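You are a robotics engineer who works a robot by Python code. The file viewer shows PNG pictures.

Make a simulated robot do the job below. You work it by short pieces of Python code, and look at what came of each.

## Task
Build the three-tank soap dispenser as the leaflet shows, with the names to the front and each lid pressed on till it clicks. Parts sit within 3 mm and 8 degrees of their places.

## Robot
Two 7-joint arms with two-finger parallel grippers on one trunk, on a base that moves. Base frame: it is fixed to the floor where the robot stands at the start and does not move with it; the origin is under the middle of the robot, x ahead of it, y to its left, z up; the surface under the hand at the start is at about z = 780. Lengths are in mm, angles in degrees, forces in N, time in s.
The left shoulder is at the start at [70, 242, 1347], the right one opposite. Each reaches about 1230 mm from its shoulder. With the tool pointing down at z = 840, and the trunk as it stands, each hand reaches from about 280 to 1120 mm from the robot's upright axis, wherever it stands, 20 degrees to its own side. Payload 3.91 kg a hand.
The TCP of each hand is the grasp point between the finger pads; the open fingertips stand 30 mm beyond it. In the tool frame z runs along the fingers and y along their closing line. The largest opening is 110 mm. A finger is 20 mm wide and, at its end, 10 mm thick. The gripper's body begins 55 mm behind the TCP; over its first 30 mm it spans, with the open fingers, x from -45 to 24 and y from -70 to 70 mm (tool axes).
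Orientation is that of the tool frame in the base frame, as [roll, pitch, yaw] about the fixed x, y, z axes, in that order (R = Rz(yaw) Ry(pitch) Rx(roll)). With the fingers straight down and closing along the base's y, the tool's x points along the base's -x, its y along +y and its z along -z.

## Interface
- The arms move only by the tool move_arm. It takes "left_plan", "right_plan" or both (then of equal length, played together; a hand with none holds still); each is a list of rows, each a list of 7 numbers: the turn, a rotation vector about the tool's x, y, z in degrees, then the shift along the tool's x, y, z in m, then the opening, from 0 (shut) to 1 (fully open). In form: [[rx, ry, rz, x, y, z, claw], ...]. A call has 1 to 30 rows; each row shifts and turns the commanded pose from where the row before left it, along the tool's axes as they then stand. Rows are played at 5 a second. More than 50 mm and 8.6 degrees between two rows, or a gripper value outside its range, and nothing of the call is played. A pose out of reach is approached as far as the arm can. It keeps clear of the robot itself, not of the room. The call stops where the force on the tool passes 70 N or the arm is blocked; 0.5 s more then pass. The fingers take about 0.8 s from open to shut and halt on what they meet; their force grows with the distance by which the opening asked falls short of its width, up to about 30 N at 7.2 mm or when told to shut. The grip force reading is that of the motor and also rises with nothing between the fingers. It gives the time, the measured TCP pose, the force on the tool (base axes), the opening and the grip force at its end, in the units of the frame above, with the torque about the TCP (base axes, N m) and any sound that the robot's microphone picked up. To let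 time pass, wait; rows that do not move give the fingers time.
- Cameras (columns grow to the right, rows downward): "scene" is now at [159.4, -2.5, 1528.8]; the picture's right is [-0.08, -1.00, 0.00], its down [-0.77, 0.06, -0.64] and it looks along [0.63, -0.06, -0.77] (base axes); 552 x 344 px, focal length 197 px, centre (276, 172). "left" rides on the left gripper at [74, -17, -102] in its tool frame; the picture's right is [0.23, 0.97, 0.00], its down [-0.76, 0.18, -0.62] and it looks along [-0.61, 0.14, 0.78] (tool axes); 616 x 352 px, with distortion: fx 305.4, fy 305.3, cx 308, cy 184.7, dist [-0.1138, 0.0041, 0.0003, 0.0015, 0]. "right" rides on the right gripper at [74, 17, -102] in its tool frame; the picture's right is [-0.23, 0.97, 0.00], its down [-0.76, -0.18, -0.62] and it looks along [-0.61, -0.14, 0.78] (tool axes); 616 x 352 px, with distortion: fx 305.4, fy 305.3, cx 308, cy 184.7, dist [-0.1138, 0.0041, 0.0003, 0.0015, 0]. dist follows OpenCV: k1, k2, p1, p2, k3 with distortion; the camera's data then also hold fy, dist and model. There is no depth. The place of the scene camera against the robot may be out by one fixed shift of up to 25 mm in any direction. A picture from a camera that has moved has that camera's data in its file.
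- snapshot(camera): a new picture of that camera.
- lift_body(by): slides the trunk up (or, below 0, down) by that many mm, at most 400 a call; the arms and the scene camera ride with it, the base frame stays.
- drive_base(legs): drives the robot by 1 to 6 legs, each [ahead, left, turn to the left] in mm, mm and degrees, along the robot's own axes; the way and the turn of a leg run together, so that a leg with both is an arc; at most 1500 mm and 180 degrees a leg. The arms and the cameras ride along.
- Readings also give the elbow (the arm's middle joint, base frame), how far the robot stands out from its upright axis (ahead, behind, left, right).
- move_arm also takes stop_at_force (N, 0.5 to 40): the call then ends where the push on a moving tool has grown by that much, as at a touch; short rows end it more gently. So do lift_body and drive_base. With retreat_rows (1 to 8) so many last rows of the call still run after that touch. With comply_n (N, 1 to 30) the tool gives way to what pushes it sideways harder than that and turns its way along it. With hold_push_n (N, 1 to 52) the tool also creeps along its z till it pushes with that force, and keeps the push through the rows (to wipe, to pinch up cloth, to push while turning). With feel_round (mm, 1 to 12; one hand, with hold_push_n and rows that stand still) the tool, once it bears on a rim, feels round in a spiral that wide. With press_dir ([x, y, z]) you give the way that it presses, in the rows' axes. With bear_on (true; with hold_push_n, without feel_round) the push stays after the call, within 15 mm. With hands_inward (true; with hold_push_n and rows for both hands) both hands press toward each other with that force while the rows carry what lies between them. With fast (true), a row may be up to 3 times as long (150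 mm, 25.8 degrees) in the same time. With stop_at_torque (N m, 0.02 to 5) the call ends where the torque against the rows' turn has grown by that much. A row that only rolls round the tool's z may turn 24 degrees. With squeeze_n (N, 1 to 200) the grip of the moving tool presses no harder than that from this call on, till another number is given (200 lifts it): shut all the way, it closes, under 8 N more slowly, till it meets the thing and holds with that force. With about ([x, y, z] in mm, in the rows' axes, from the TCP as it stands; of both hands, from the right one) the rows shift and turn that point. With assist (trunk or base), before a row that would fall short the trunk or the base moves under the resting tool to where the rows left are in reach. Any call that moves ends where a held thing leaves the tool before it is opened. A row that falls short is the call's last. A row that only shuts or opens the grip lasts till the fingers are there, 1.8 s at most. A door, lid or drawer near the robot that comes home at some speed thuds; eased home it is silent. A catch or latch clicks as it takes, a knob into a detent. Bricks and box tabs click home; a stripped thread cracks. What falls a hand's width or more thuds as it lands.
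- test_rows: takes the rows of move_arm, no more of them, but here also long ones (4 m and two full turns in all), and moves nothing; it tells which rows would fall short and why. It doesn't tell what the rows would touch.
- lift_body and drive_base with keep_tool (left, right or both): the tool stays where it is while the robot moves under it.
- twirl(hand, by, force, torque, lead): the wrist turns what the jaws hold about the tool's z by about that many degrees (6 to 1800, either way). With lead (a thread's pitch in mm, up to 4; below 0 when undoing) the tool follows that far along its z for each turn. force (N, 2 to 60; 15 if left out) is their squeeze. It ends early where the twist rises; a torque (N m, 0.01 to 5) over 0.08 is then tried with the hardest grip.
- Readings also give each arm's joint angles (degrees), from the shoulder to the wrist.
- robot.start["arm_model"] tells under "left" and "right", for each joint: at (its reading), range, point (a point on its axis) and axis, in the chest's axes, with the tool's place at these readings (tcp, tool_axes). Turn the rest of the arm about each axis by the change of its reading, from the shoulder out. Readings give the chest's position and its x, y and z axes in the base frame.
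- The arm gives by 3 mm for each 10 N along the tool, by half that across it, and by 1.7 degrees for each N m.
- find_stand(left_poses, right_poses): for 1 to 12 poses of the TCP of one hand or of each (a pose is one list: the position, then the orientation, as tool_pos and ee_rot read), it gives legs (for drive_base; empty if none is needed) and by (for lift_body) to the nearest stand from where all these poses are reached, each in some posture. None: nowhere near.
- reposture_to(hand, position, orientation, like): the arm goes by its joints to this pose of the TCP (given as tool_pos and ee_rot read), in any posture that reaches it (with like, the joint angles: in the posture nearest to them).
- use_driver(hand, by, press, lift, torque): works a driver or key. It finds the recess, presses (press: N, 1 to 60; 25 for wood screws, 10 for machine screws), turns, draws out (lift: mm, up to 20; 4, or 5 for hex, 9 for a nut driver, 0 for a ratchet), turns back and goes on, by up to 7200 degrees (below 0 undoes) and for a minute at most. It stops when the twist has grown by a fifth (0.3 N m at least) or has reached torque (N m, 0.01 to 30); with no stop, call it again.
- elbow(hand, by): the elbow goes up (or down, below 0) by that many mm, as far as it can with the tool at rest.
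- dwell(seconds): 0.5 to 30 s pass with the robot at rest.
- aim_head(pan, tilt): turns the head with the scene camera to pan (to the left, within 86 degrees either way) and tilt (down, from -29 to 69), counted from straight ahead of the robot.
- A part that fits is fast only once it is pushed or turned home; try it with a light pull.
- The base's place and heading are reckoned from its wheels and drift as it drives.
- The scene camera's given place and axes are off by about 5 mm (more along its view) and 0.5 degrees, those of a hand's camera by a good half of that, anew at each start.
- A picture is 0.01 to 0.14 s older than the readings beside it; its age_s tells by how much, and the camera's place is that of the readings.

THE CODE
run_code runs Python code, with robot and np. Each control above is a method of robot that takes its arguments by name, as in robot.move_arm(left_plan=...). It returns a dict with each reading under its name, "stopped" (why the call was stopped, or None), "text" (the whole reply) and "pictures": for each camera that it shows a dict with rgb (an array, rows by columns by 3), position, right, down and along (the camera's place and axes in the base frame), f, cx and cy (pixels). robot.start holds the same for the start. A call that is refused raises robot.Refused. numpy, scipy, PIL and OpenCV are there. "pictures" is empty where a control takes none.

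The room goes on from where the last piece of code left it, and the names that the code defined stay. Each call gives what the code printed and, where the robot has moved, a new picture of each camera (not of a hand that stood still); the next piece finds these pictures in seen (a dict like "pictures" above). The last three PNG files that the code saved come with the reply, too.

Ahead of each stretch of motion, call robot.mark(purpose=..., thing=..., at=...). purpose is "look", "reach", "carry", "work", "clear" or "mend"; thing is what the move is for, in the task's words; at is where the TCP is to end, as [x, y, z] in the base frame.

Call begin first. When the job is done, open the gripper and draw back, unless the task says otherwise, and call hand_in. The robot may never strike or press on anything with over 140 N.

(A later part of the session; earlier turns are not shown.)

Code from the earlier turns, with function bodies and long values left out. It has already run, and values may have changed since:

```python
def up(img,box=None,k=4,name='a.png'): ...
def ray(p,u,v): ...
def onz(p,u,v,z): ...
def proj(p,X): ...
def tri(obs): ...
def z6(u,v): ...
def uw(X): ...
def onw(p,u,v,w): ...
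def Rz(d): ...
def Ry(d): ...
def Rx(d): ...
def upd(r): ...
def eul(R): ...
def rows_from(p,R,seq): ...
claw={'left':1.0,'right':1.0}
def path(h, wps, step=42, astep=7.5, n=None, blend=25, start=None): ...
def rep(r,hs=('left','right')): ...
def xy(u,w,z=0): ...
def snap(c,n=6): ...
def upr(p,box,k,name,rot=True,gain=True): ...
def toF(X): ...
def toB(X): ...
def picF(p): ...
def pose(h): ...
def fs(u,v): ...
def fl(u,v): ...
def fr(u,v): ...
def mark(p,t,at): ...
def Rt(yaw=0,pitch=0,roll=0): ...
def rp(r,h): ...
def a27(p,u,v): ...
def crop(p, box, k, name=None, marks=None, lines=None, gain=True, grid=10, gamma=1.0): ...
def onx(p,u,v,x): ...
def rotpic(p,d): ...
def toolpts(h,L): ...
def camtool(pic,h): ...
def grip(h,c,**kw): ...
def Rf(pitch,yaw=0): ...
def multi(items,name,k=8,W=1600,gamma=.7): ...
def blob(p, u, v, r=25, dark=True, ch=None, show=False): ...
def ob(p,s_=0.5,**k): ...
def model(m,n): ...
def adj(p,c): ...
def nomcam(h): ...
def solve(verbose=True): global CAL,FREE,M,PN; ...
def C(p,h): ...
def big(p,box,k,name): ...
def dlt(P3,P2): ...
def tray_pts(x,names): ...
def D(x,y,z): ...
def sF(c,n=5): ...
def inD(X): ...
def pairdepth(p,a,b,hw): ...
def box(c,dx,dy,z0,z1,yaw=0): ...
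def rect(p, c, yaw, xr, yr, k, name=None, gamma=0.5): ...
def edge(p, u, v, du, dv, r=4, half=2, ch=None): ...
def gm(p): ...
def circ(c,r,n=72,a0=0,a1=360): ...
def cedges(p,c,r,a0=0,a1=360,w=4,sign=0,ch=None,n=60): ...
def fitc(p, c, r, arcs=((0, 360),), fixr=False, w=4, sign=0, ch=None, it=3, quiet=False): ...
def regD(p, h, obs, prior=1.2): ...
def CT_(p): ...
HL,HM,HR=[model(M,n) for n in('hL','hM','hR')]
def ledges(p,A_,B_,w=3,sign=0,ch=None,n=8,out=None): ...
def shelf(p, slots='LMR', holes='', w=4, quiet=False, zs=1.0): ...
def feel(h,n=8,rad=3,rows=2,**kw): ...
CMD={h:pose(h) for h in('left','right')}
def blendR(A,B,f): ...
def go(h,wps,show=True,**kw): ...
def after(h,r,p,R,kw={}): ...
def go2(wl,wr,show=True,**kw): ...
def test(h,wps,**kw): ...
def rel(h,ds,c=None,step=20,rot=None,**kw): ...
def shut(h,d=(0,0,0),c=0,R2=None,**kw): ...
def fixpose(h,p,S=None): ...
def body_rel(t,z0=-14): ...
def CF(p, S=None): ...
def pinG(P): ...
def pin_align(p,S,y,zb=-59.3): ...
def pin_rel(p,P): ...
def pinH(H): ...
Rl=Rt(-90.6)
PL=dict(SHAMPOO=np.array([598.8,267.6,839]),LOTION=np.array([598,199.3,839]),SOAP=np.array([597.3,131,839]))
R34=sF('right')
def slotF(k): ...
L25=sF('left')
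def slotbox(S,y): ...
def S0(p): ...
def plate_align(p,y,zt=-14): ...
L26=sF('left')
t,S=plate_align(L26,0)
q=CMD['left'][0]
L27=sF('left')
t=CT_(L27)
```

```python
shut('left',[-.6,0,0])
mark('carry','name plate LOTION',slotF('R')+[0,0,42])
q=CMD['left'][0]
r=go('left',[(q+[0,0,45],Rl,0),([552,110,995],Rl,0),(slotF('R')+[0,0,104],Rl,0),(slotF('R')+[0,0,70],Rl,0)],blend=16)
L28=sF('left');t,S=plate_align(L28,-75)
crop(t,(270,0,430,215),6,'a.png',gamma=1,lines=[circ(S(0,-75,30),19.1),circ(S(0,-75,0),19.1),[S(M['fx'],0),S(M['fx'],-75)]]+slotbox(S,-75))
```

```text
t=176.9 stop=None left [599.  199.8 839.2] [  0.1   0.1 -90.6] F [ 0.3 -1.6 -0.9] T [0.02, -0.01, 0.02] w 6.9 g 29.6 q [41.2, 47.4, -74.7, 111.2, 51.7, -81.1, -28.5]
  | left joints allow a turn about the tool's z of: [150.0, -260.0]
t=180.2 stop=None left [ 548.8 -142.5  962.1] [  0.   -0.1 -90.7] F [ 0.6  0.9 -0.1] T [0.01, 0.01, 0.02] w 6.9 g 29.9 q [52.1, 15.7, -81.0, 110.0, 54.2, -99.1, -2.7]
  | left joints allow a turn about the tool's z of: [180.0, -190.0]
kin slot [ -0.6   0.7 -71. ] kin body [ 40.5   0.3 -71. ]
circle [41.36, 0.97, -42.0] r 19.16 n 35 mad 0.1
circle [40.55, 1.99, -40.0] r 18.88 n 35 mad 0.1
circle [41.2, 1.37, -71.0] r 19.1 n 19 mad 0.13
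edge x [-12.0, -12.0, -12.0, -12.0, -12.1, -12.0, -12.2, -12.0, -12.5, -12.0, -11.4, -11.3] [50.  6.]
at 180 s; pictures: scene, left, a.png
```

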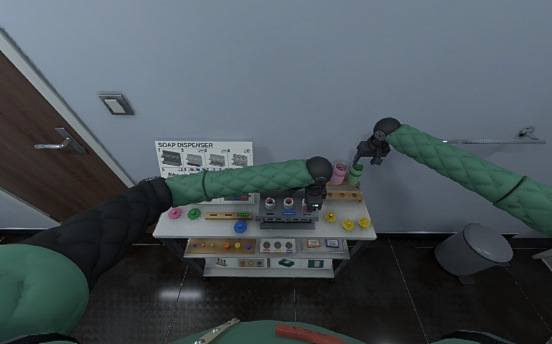

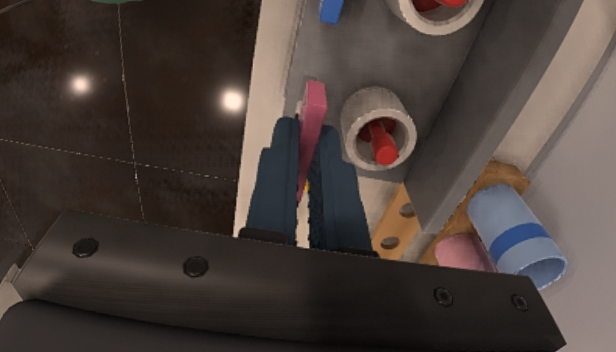

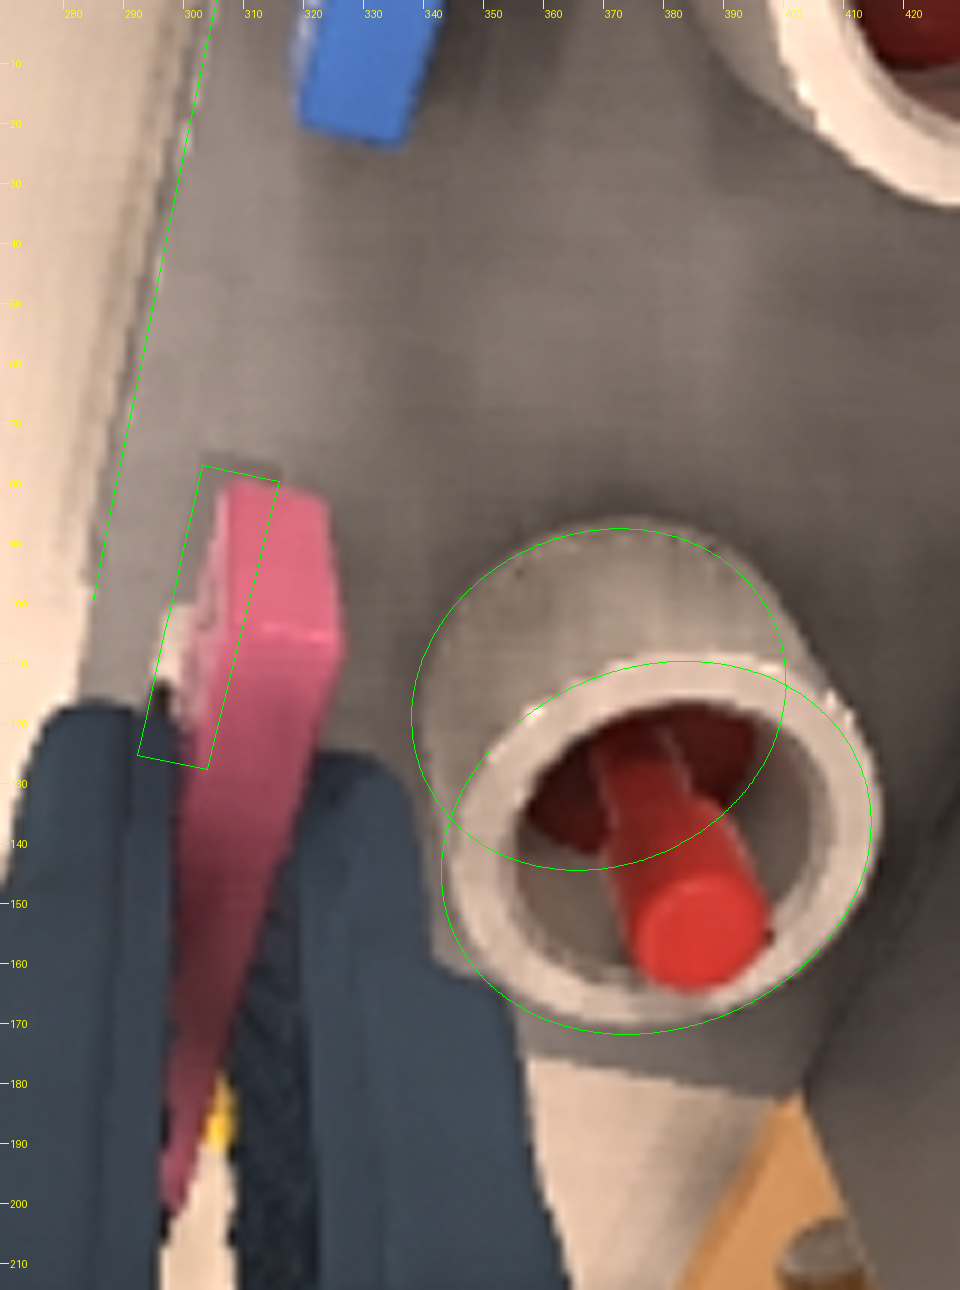

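```python
r=rel('left',[[.1,1.8,-6],[0,0,-27]],step=5,stop_at_force=5,blend=2)
L29=sF('left');t,S=plate_align(L29,-75)
```

```text
t=182.6 stop=stopped in row 9 (left hand): the force on the tool changed by as much as was asked; the commanded pose now lies on the row's line, as far along as the tool got left [ 548.5 -140.6  932.9] [  0.   -0.1 -90.7] F [-0.5  1.   0.3] T [-0.0, -0.03, 0.0] w 6.9 g 29.7 q [50.8, 16.0, -82.2, 108.3, 52.4, -96.9, -3.8]
  | left joints allow a turn about the tool's z of: [180.0, -200.0]
  | stopped in row 9 (left hand): the force on the tool changed by as much as was asked; the commanded pose now lies on the row's line, as far along as the tool got
kin slot [ -1.   -0.9 -40.8] kin body [ 40.   -1.3 -40.8]
circle [41.43, -1.35, -11.8] r 18.68 n 28 mad 0.14
circle [40.43, -0.02, -9.8] r 18.31 n 28 mad 0.11
circle [40.53, -0.49, -40.8] r 19.1 n 20 mad 0.08
edge x [-12.4, -12.4, -12.4, -12.6, -12.5, -12.5, -12.5, -12.5, -12.6, -12.5, -11.0, -12.7] [56. 12.]
at 183 s; pictures: scene, left
```

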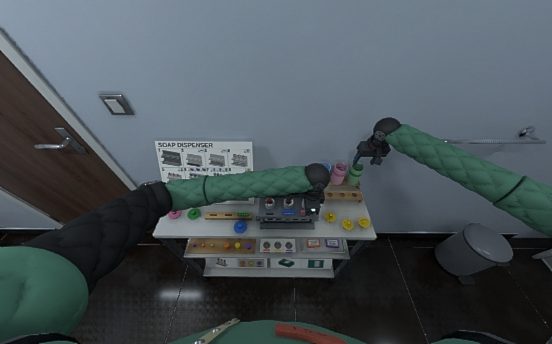

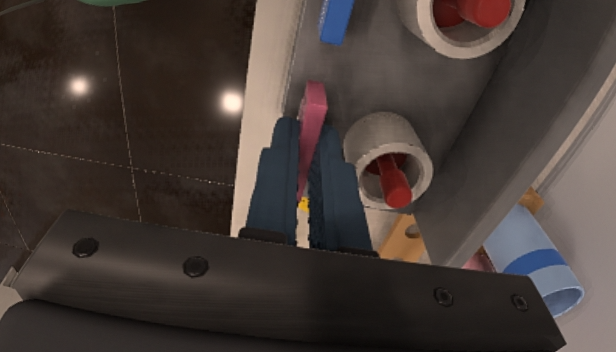

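```python
mark('clear','name plate LOTION',slotF('R')+[0,0,80])
fixpose('left',L29)
shut('left',c=.14)
mark('reach','name plate SOAP',PL['SOAP'])
q=CMD['left'][0]
r=go('left',[(q+[0,0,42],Rl,.14),([552,85,975],Rl,.2),(PL['SOAP']+[0,0,85],Rl,.2),(PL['SOAP'],Rl,.2)],blend=15)
L30=sF('left');t=CT_(L30)
crop(t,(260,60,350,220),7,'a.png',gamma=.8,lines=box([0,0],3.8,26,-41.5,-14,-.6))
```

```text
t=183.2 stop=None left [ 548.2 -140.3  933.1] [  0.    0.  -90.7] F [-0.6 -0.3  0.3] T [0.01, -0.04, -0.01] w 15.8 g 0.0 q [50.8, 16.1, -82.2, 108.3, 52.5, -97.0, -3.8]
  | left joints allow a turn about the tool's z of: [180.0, -200.0]
t=186.2 stop=None left [595.9 132.6 838.4] [  0.   -0.1 -90.6] F [-0.2 -0.   1.5] T [0.0, 0.01, -0.01] w 21.7 g 0.1 q [45.2, 41.7, -79.7, 110.4, 51.7, -82.1, -22.7]
  | left joints allow a turn about the tool's z of: [160.0, -250.0]
at 186 s; pictures: scene, left, a.png
```

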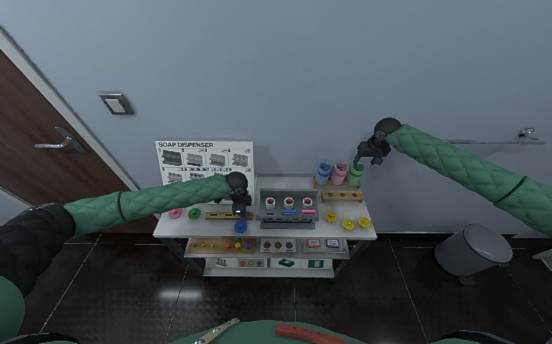

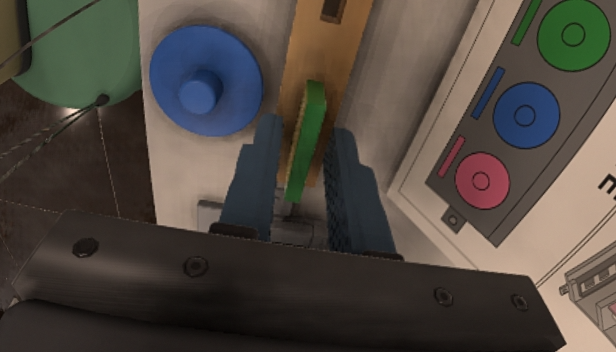

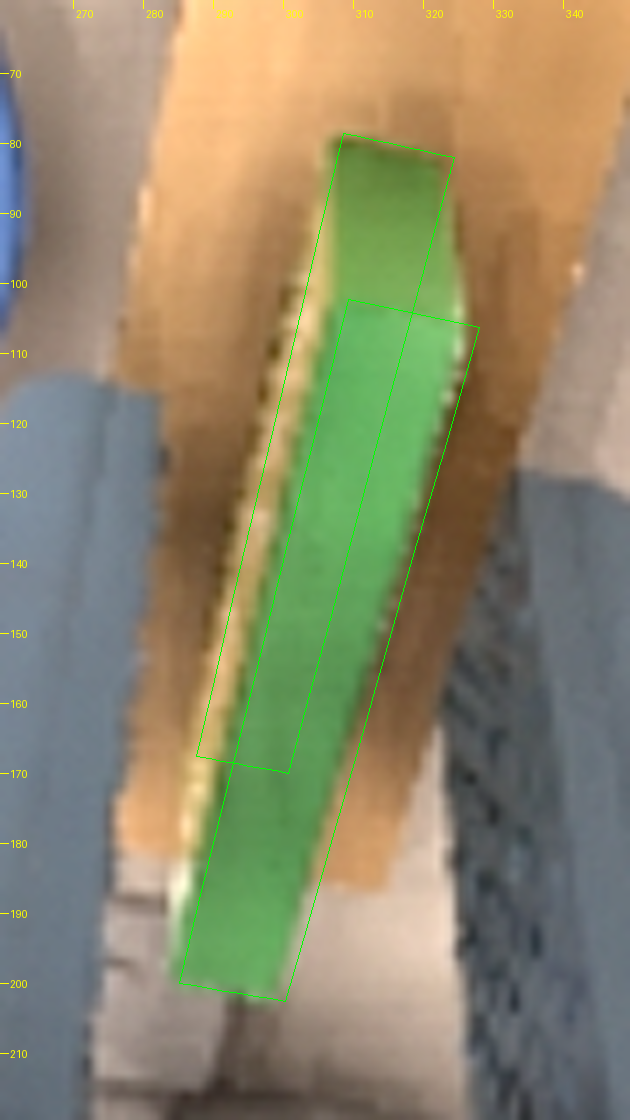

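```python
shut('left',[-.5,0,0])
mark('carry','name plate SOAP',slotF('L')+[0,0,42])
q=CMD['left'][0]
r=go('left',[(q+[0,0,45],Rl,0),([555,115,975],Rl,0),(slotF('L')+[0,15,80],Rl,0),(slotF('L')+[0,0,70],Rl,0)],blend=16)
L31=sF('left');t,S=plate_align(L31,75)
crop(t,(270,0,430,215),6,'a.png',gamma=1,lines=[circ(S(0,75,30),19.1),circ(S(0,75,0),19.1),[S(M['fx'],75),S(M['fx'],120),S(30,120)]]+slotbox(S,75))
```

```text
t=187.1 stop=None left [596.9 131.1 839.2] [  0.    0.  -90.7] F [-0.2 -0.6  2.2] T [0.04, -0.01, -0.03] w 6.9 g 30.3 q [45.3, 41.8, -79.7, 110.5, 51.7, -82.3, -22.6]
  | left joints allow a turn about the tool's z of: [160.0, -250.0]
t=189.1 stop=None left [549.4   9.2 962.1] [  0.   -0.1 -90.6] F [-0.1  0.2  0.7] T [0.02, 0.04, -0.04] w 6.9 g 30.3 q [50.6, 32.0, -78.6, 120.0, 55.5, -96.4, -8.4]
  | left joints allow a turn about the tool's z of: [180.0, -200.0]
kin slot [ -0.1  -0.3 -70.7] kin body [ 40.9  -0.7 -70.7]
circle [40.86, 0.2, -41.7] r 19.1 n 35 mad 0.08
circle [40.06, 1.24, -39.7] r 18.83 n 35 mad 0.08
circle [40.62, 0.65, -70.7] r 19.1 n 20 mad 0.11
edge x [-11.9, -11.2, -11.2, -11.1, -11.7, -11.2, -11.2, -11.4, -12.3, -11.7, -11.2, -11.1] [49.  5.]
at 189 s; pictures: scene, left, a.png
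```

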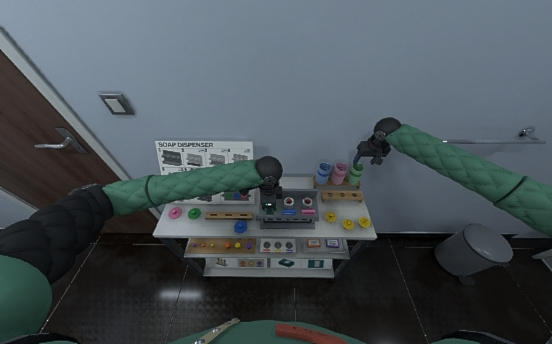

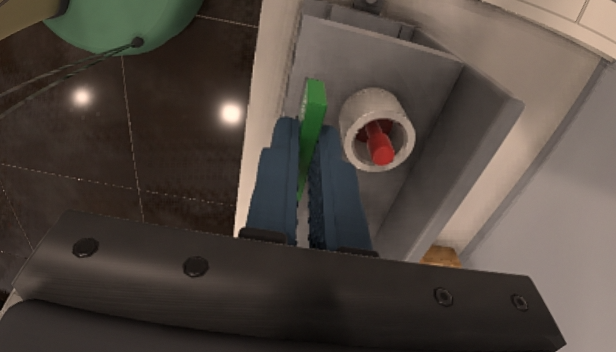

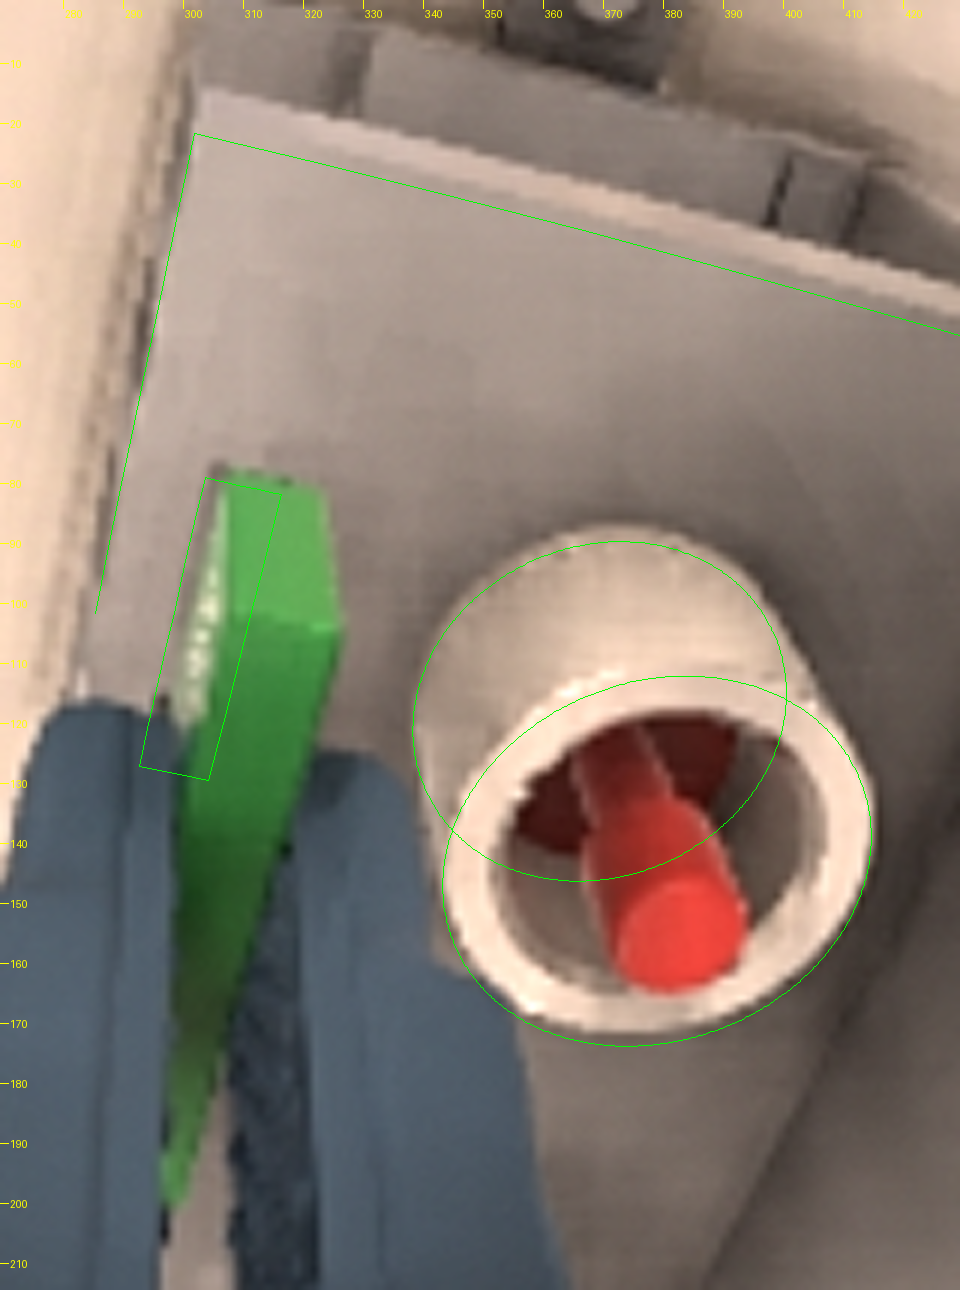

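```python
r=rel('left',[[.3,.8,-6],[0,0,-27]],step=5,stop_at_force=5,blend=2)
L32=sF('left');t,S=plate_align(L32,75)
f34=CF(R34)
for z in(908,911):
    for y in(-405,-326,-246): fitc(f34,[790,y,z],29,arcs=((-80,60),),sign=-1,w=6)
for y in(-405,-326,-246): fitc(f34,[790,y,910],26.5,arcs=((100,260),),sign=1,w=5)
fitc(f34,[790,-405,809],29,arcs=((110,250),),ch=[-1,1,0],sign=-1,w=6)
crop(f34,(255,0,490,150),6.5,'a.png',gamma=.8,lines=[circ([790,-405,z],rr) for z,rr in((910,29),(809,29))]+[circ([790,-326,910],29)])
```

```text
t=190.8 stop=stopped in row 6 (left hand): the force on the tool changed by as much as was asked; the commanded pose now lies on the row's line, as far along as the tool got left [550.2   8.9 948.7] [  0.    0.  -90.7] F [-0.  -1.3  0.6] T [0.01, -0.0, -0.01] w 6.9 g 30.2 q [49.9, 32.0, -79.1, 119.0, 54.6, -95.4, -9.1]
  | left joints allow a turn about the tool's z of: [180.0, -200.0]
  | stopped in row 6 (left hand): the force on the tool changed by as much as was asked; the commanded pose now lies on the row's line, as far along as the tool got
kin slot [ -1.2  -0.6 -57.3] kin body [ 39.8  -1.  -57.3]
circle [39.83, -1.18, -28.29] r 19.17 n 27 mad 0.09
circle [38.97, -0.02, -26.29] r 18.87 n 27 mad 0.09
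circle [39.24, -0.29, -57.29] r 19.1 n 20 mad 0.05
edge x [-12.5, -12.4, -12.4, -12.6, -12.3, -12.3, -12.3, -13.1, -13.1, -12.5, -12.7, -12.8, -13.0] [52.  5.]
circle [788.55, -401.27, 908.0] r 30.76 n 16 mad 0.14
circle [791.22, -319.83, 908.0] r 28.9 n 22 mad 0.11
circle [789.84, -239.19, 908.0] r 31.15 n 22 mad 0.22
circle [786.61, -401.26, 911.0] r 29.95 n 15 mad 0.18
circle [778.68, -329.49, 911.0] r 41.42 n 12 mad 0.3
circle [787.57, -241.96, 911.0] r 30.59 n 22 mad 0.22
circle [788.24, -401.41, 910.0] r 26.88 n 26 mad 0.12
circle [789.34, -321.73, 910.0] r 27.18 n 26 mad 0.11
circle [790.54, -241.73, 910.0] r 27.44 n 26 mad 0.08
circle [787.31, -401.3, 809.0] r 28.98 n 23 mad 0.13
at 191 s; pictures: scene, left, a.png
```

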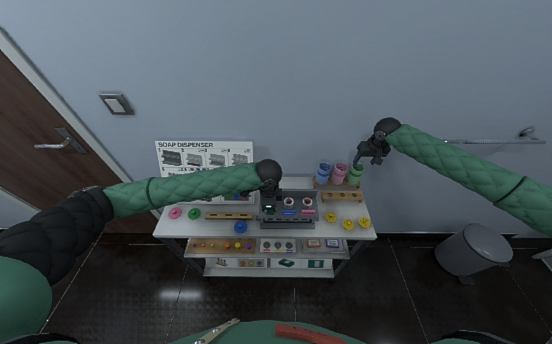

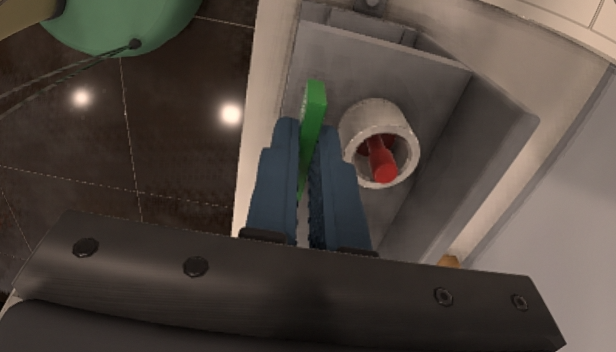

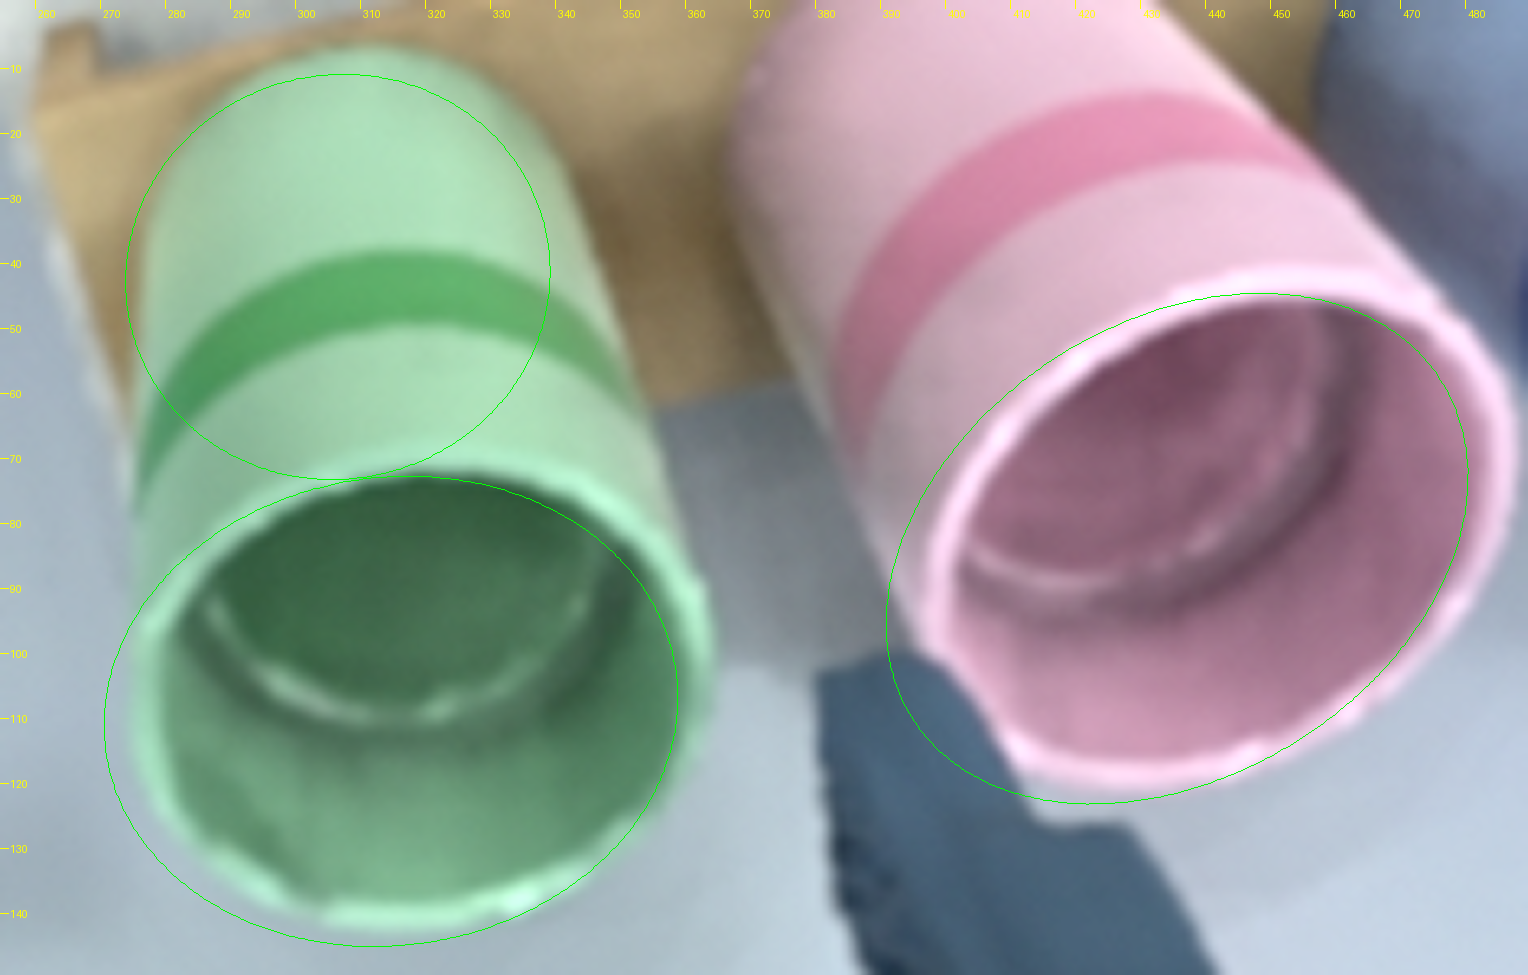

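```python
r=rel('left',[[-.8,-.3,1.5],[0,0,-20]],step=3.5,stop_at_force=7,blend=0)
L33=sF('left');t,S=plate_align(L33,75)
```

```text
t=192.1 stop=stopped in row 4 (left hand): the force on the tool changed by as much as was asked; the commanded pose now lies on the row's line, as far along as the tool got left [548.7  10.3 947.4] [  0.   -0.1 -90.7] F [ 0.  -0.2  0.7] T [-0.01, 0.04, 0.0] w 6.9 g 30.2 q [49.8, 32.0, -79.1, 119.1, 54.5, -95.4, -9.0]
  | left joints allow a turn about the tool's z of: [180.0, -200.0]
  | stopped in row 4 (left hand): the force on the tool changed by as much as was asked; the commanded pose now lies on the row's line, as far along as the tool got
kin slot [ -0.2  -0.9 -55.9] kin body [ 40.8  -1.4 -55.9]
circle [40.92, 0.43, -26.9] r 19.05 n 29 mad 0.12
circle [40.02, 1.59, -24.9] r 18.75 n 29 mad 0.12
circle [40.6, 0.85, -55.9] r 19.1 n 20 mad 0.05
edge x [-11.8, -11.1, -10.8, -10.8, -11.3, -11.3, -12.2, -11.7, -11.7, -9.6] [52.  4.]
at 192 s; pictures: scene
```

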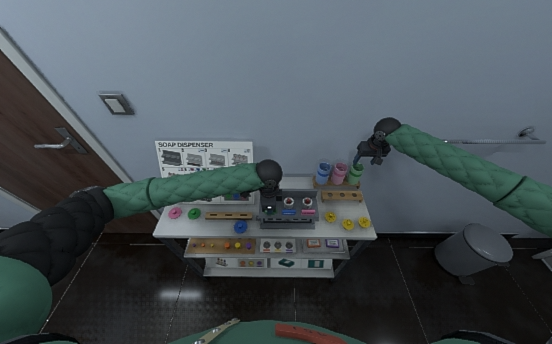

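```python
for p,z in((L31,-70.7),(L32,-57.2),(L33,-57.2)):
    t=CT_(p);S=S0(p);dz=z-S(0,0)[2]
    E=ledges(t,S(-45,120,dz),S(25,120,dz),w=3,sign=1,n=16,out=np.array([0,1.,0]));X=np.array([onz(t,*q,z) for q in E]);k=np.polyfit(X[:,0],X[:,1],1)
    E=ledges(t,S(35,120,dz-0),S(40,100,dz),w=3,n=2,out=np.array([1.,0,0]))
    b,_=fitc(t,S(0,75,30+dz),19.1,arcs=((-170,40),),sign=-1,w=5,quiet=True)
    print('side edge y at x=0',round(k[1],2),'slope',round(k[0],4),'-> slot y',round(k[1]-45,2),'body',b,'plate',[np.round(onz(t,*edge(p,u,v,du,dv,r=3,half=2,ch=[-1,1,0]),zz),2).tolist() for u,v,du,dv,zz in((314.5,79,-.25,1,-41.5),(324.5,92,1,0,-28))])
multi([(L33,(280,10,345,130)),(L32,(280,10,345,130)),(L26,(280,10,345,130))],'a.png',k=8)
for p in(L26,L29):
    t=CT_(p);print([np.round(onz(t,*edge(p,u,v,du,dv,r=3,half=2,ch=([-1,0,1] if p is L26 else [1,-1,0])),zz),2).tolist() for u,v,du,dv,zz in((314.5,79,-.25,1,-41.5),(324.5,92,1,0,-28))])
```

```text
code96:4: RankWarning: Polyfit may be poorly conditioned
  E=ledges(t,S(-45,120,dz),S(25,120,dz),w=3,sign=1,n=16,out=np.array([0,1.,0]));X=np.array([onz(t,*q,z) for q in E]);k=np.polyfit(X[:,0],X[:,1],1)
side edge y at x=0 22.88 slope 1.529 -> slot y -22.12 body [ 40.5   0.7 -40.7] plate [[-0.78, 26.29, -41.5], [3.31, 26.21, -28.0]]
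side edge y at x=0 45.39 slope -0.0086 -> slot y 0.39 body [ 39.5  -0.6 -27.2] plate [[-0.73, 26.31, -41.5], [3.38, 26.24, -28.0]]
side edge y at x=0 45.03 slope -0.0407 -> slot y 0.03 body [ 41.1   0.3 -27.2] plate [[-0.74, 26.25, -41.5], [3.33, 26.2, -28.0]]
[[-0.56, 26.61, -41.5], [3.86, 26.33, -28.0]]
[[-0.74, 25.54, -41.5], [3.37, 26.21, -28.0]]
at 192 s; pictures: a.png
```

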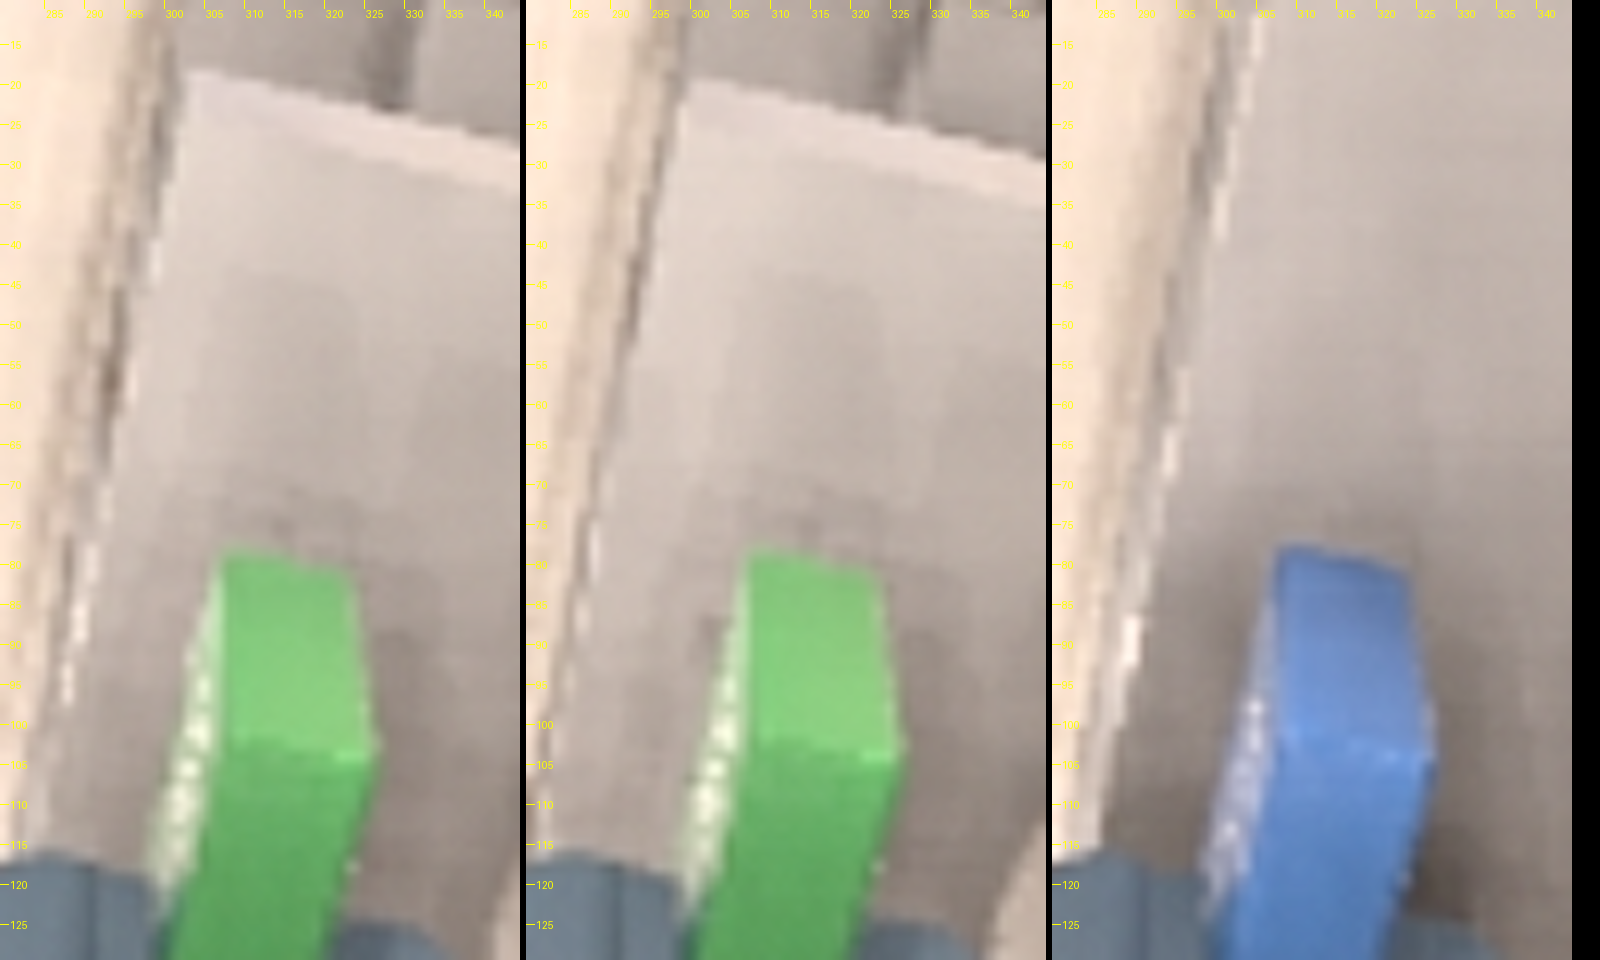

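```python
def slide(h,ds,n=4,still=4,**kw):
    R=CMD[h][1];rows=[[0,0,0,*((R.T@np.array(d,float))/1000).tolist(),claw[h]] for d in ds]+[[0,0,0,0,0,0,claw[h]]]*still
    r=upd(robot.move_arm(**{h+'_plan':rows},hold_push_n=n,**kw));CMD[h]=(pose(h)[0],R);rp(r,h);return r
r=slide('left',[[.35,.25,0]]*3,n=4,still=6)
L34=sF('left');t,S=plate_align(L34,75)
```

```text
t=194.2 stop=None left [550.   10.8 937.3] [  0.   -0.1 -90.7] F [ 0.2 -0.1 -1. ] T [0.01, 0.02, 0.01] w 6.9 g 29.3 q [49.3, 32.1, -79.5, 118.5, 53.8, -94.6, -9.4]
  | left joints allow a turn about the tool's z of: [180.0, -200.0]
kin slot [ -0.9  -1.8 -47. ] kin body [ 40.1  -2.2 -47. ]
circle [40.41, -1.76, -17.95] r 19.13 n 26 mad 0.11
circle [39.45, -0.47, -15.95] r 18.8 n 26 mad 0.09
circle [39.86, -0.96, -46.95] r 19.1 n 20 mad 0.09
edge x [-12.3, -12.2, -11.4, -11.9, -12.4, -11.8, -11.8, -12.0, -12.5, -12.1, -11.9, -12.8, -12.3, -12.4] [55.  3.]
at 194 s; pictures: scene, left
```

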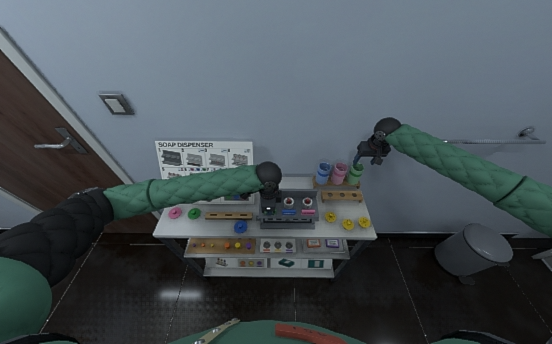

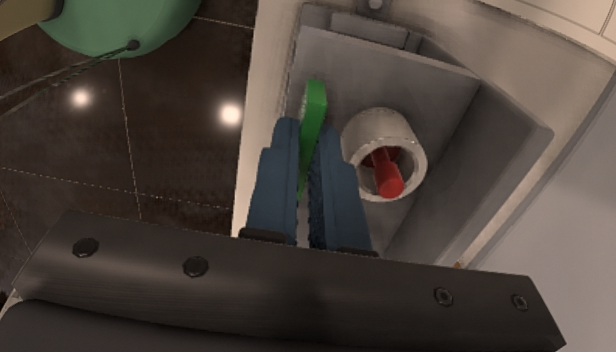

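```python
r=rel('left',[[0,-.3,-9]],step=3,stop_at_force=5)
L35=sF('left');print(S0(L35)(0,0)[2]);assert S0(L35)(0,0)[2]>-43.5
mark('clear','name plate SOAP',[470,135,965])
fixpose('left',L35);fixpose('right',R34)
shut('left',c=.14)
TK=dict(green=np.array([787.8,-401.4,910]),pink=np.array([788.7,-321.8,910]),blue=np.array([789.6,-242.5,910]))
Rk=Rt(0,12)
def tankG(T): return T+[0,0,-23]-30*Rk[:,2]
mark('reach','green tank',tankG(TK['green']))
q=CMD['left'][0]
wl=[(q+[0,0,40],Rl,.2),([500,95,985],Rt(-65,22),.7),([475,130,960],Rt(-48,42),1)]
wr=[(tankG(TK['green'])+[0,0,45],Rk,.61),(tankG(TK['green']),Rk,.61)]
r=go2(wl,wr,blend=14)
R35=sF('right');L36=sF('left');t=CT_(R35);tp=R35['tp']
c1,_=fitc(t,TK['green']-tp,26.9,arcs=((100,260),),sign=1,w=6);c2,_=fitc(t,TK['green']-tp-[0,0,101],29,arcs=((110,250),),ch=[-1,1,0],sign=-1,w=6,fixr=True)
crop(t,(200,0,440,230),5,'a.png',gamma=.8,lines=[circ(c1,29),circ(c2,29)]);crop(L36,(150,20,470,220),4.5,'b.png',gamma=.8)
```

```text
t=195.6 stop=stopped in row 4 (left hand): the force on the tool changed by as much as was asked; the commanded pose now lies on the row's line, as far along as the tool got left [550.3  10.1 934.7] [  0.    0.  -90.7] F [ 0.3 -0.   1.8] T [0.01, 0.01, 0.03] w 6.9 g 29.9 q [49.1, 32.1, -79.6, 118.2, 53.5, -94.4, -9.6]
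  | left joints allow a turn about the tool's z of: [180.0, -200.0]
  | stopped in row 4 (left hand): the force on the tool changed by as much as was asked; the commanded pose now lies on the row's line, as far along as the tool got
-42.937423771030694
t=196.1 stop=None left [550.3  10.2 934.4] [  0.    0.  -90.7] F [-0.  -0.1 -0.9] T [-0.01, 0.0, 0.02] w 16.0 g 0.0 q [49.1, 32.1, -79.6, 118.2, 53.6, -94.4, -9.6]
  | left joints allow a turn about the tool's z of: [180.0, -200.0]
t=199.4 stop=None left [476.1 129.4 961. ] [  0.1 -42.  -48.2] F [-0.2 -0.1  0.4] T [-0.01, -0.04, 0.01] w 109.9 g 0.2 q [18.3, 57.7, -60.2, 138.0, 23.8, -52.3, 27.5]
  | left joints allow a turn about the tool's z of: [260.0, -210.0]
  | right joints allow a turn about the tool's z of: [200.0, -210.0]
t=199.4 stop=None right [ 781.4 -401.1  915.5] [  0.3 -12.1   0.1] F [ 0.7  0.4 -0.4] T [0.06, -0.02, -0.01] w 67.6 g 0.1 q [40.3, 54.2, -55.6, 96.5, 55.3, -74.4, 36.4]
  | left joints allow a turn about the tool's z of: [260.0, -210.0]
  | right joints allow a turn about the tool's z of: [200.0, -210.0]
circle [6.53, -0.44, -5.5] r 26.21 n 26 mad 0.11
circle [6.43, -0.12, -106.5] r 29 n 23 mad 0.1
at 199 s; pictures: scene, right, left, a.png, b.png
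```

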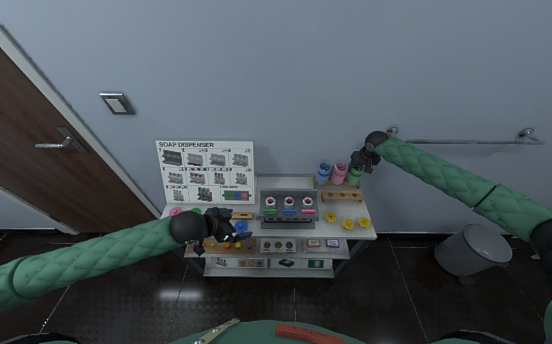

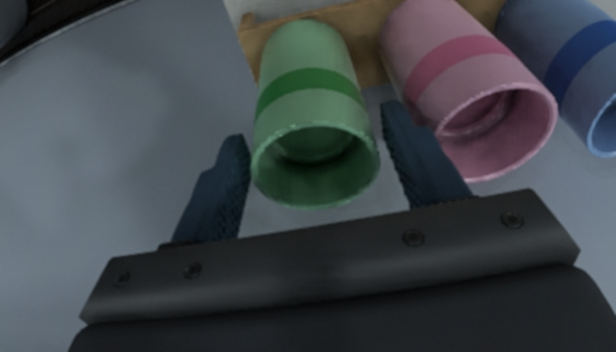

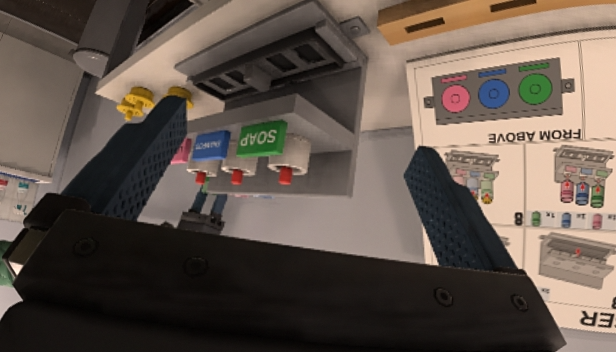

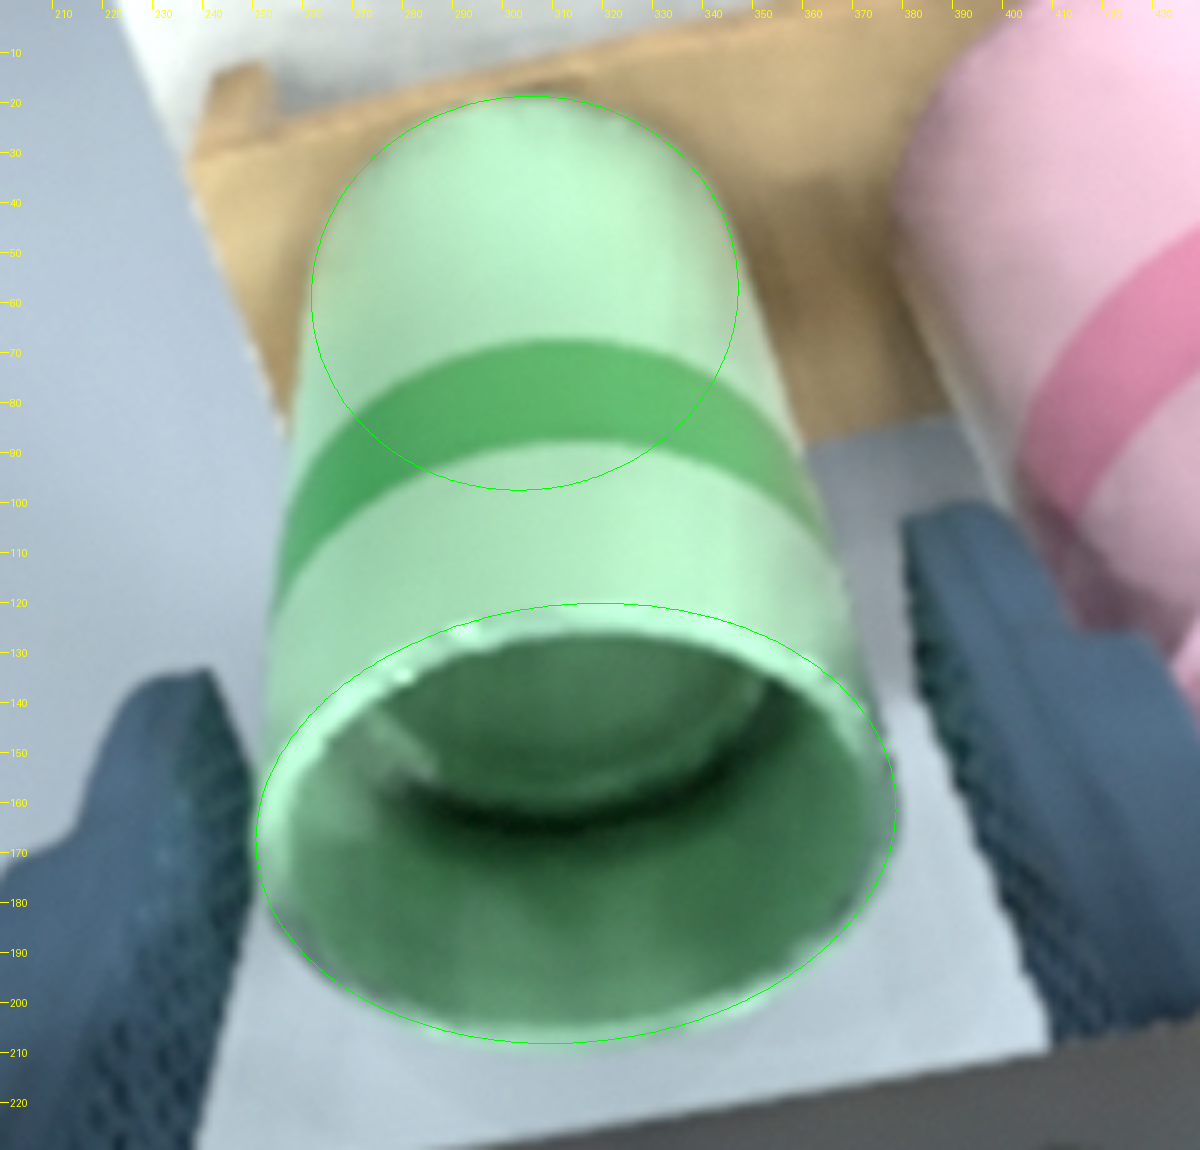

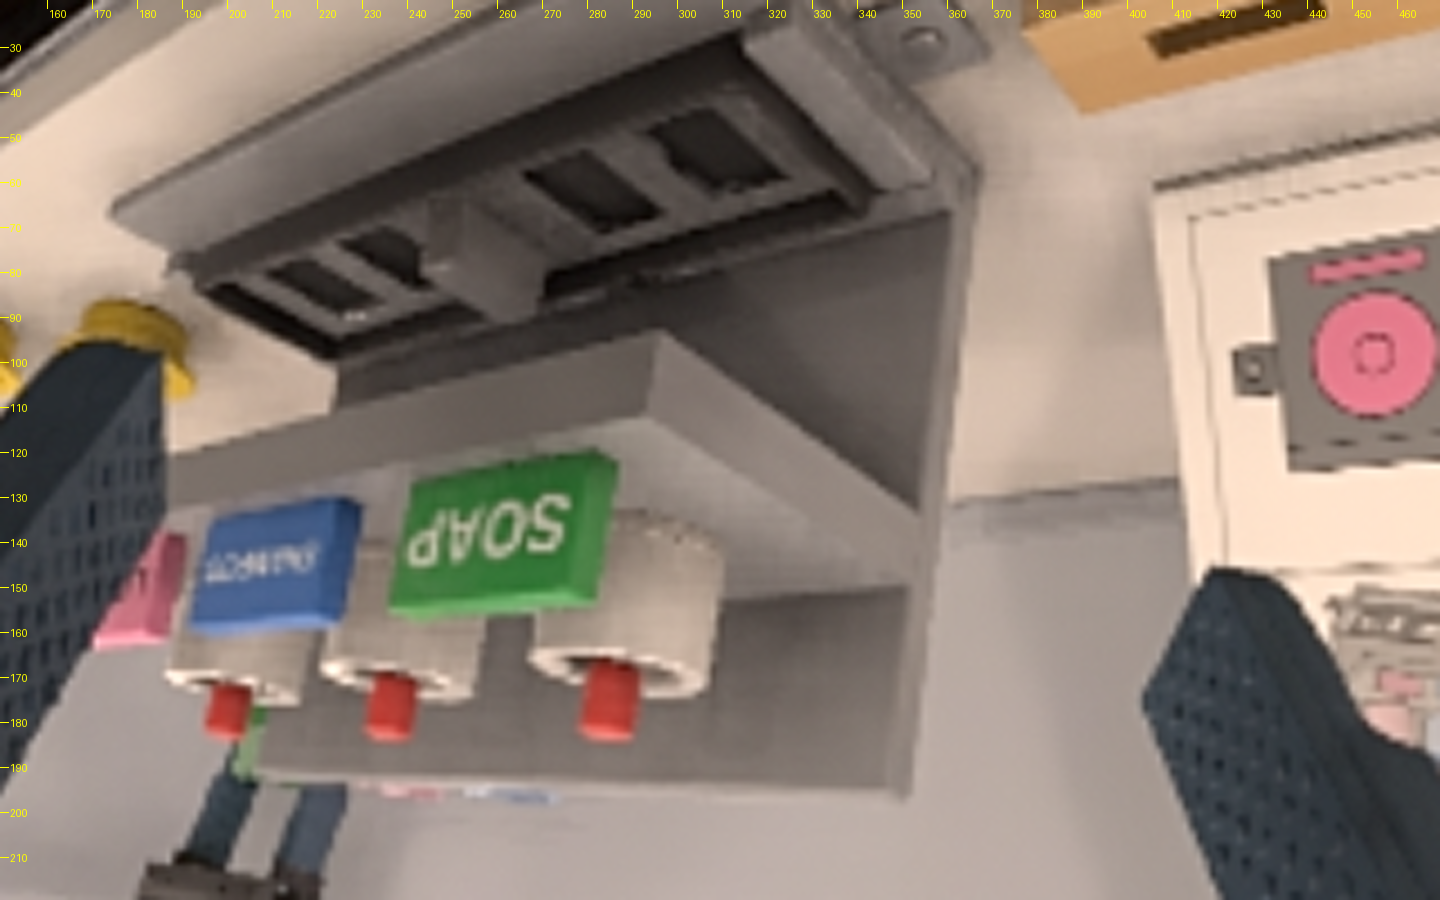

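```python
shut('right',[0,-.6,0])
mark('carry','green tank',HL+[-6.5,0,137])
q=CMD['right'][0]
def tankH(H): return H+[-6.5,-.3,180]
w=[(q+[0,0,55],Rk,0),([660,-350,1040],Rk,0),([590,-240,1090],Rk,0),(tankH(HL)+[0,-20,14],Rk,0),(tankH(HL),Rk,0)]
test('right',w,blend=20,step=38)
r=go('right',w,blend=20,step=38)
R36=sF('right');L37=sF('left');t=CT_(R36)
crop(t,(130,0,470,230),4,'a.png',gamma=.8);crop(L37,(230,140,340,235),12,'b.png',gamma=.8)
```

```text
t=201.2 stop=None right [ 781.3 -401.9  916.2] [  0.2 -11.9   0.2] F [-0.1  0.7 -0.1] T [0.16, 0.04, -0.01] w 57.4 g 30.0 q [40.4, 54.1, -55.6, 96.3, 55.5, -74.6, 36.2]
  | right joints allow a turn about the tool's z of: [200.0, -210.0]
every row is in reach
t=205.9 stop=None right [ 583.5    8.6 1072.1] [  0.2 -11.9  -0. ] F [-0.3 -0.9 -0.2] T [0.01, 0.01, 0.02] w 57.4 g 30.3 q [57.0, 30.5, -74.8, 125.1, 52.4, -102.3, 85.2]
  | right joints allow a turn about the tool's z of: [100.0, -280.0]
at 206 s; pictures: scene, right, a.png, b.png
```

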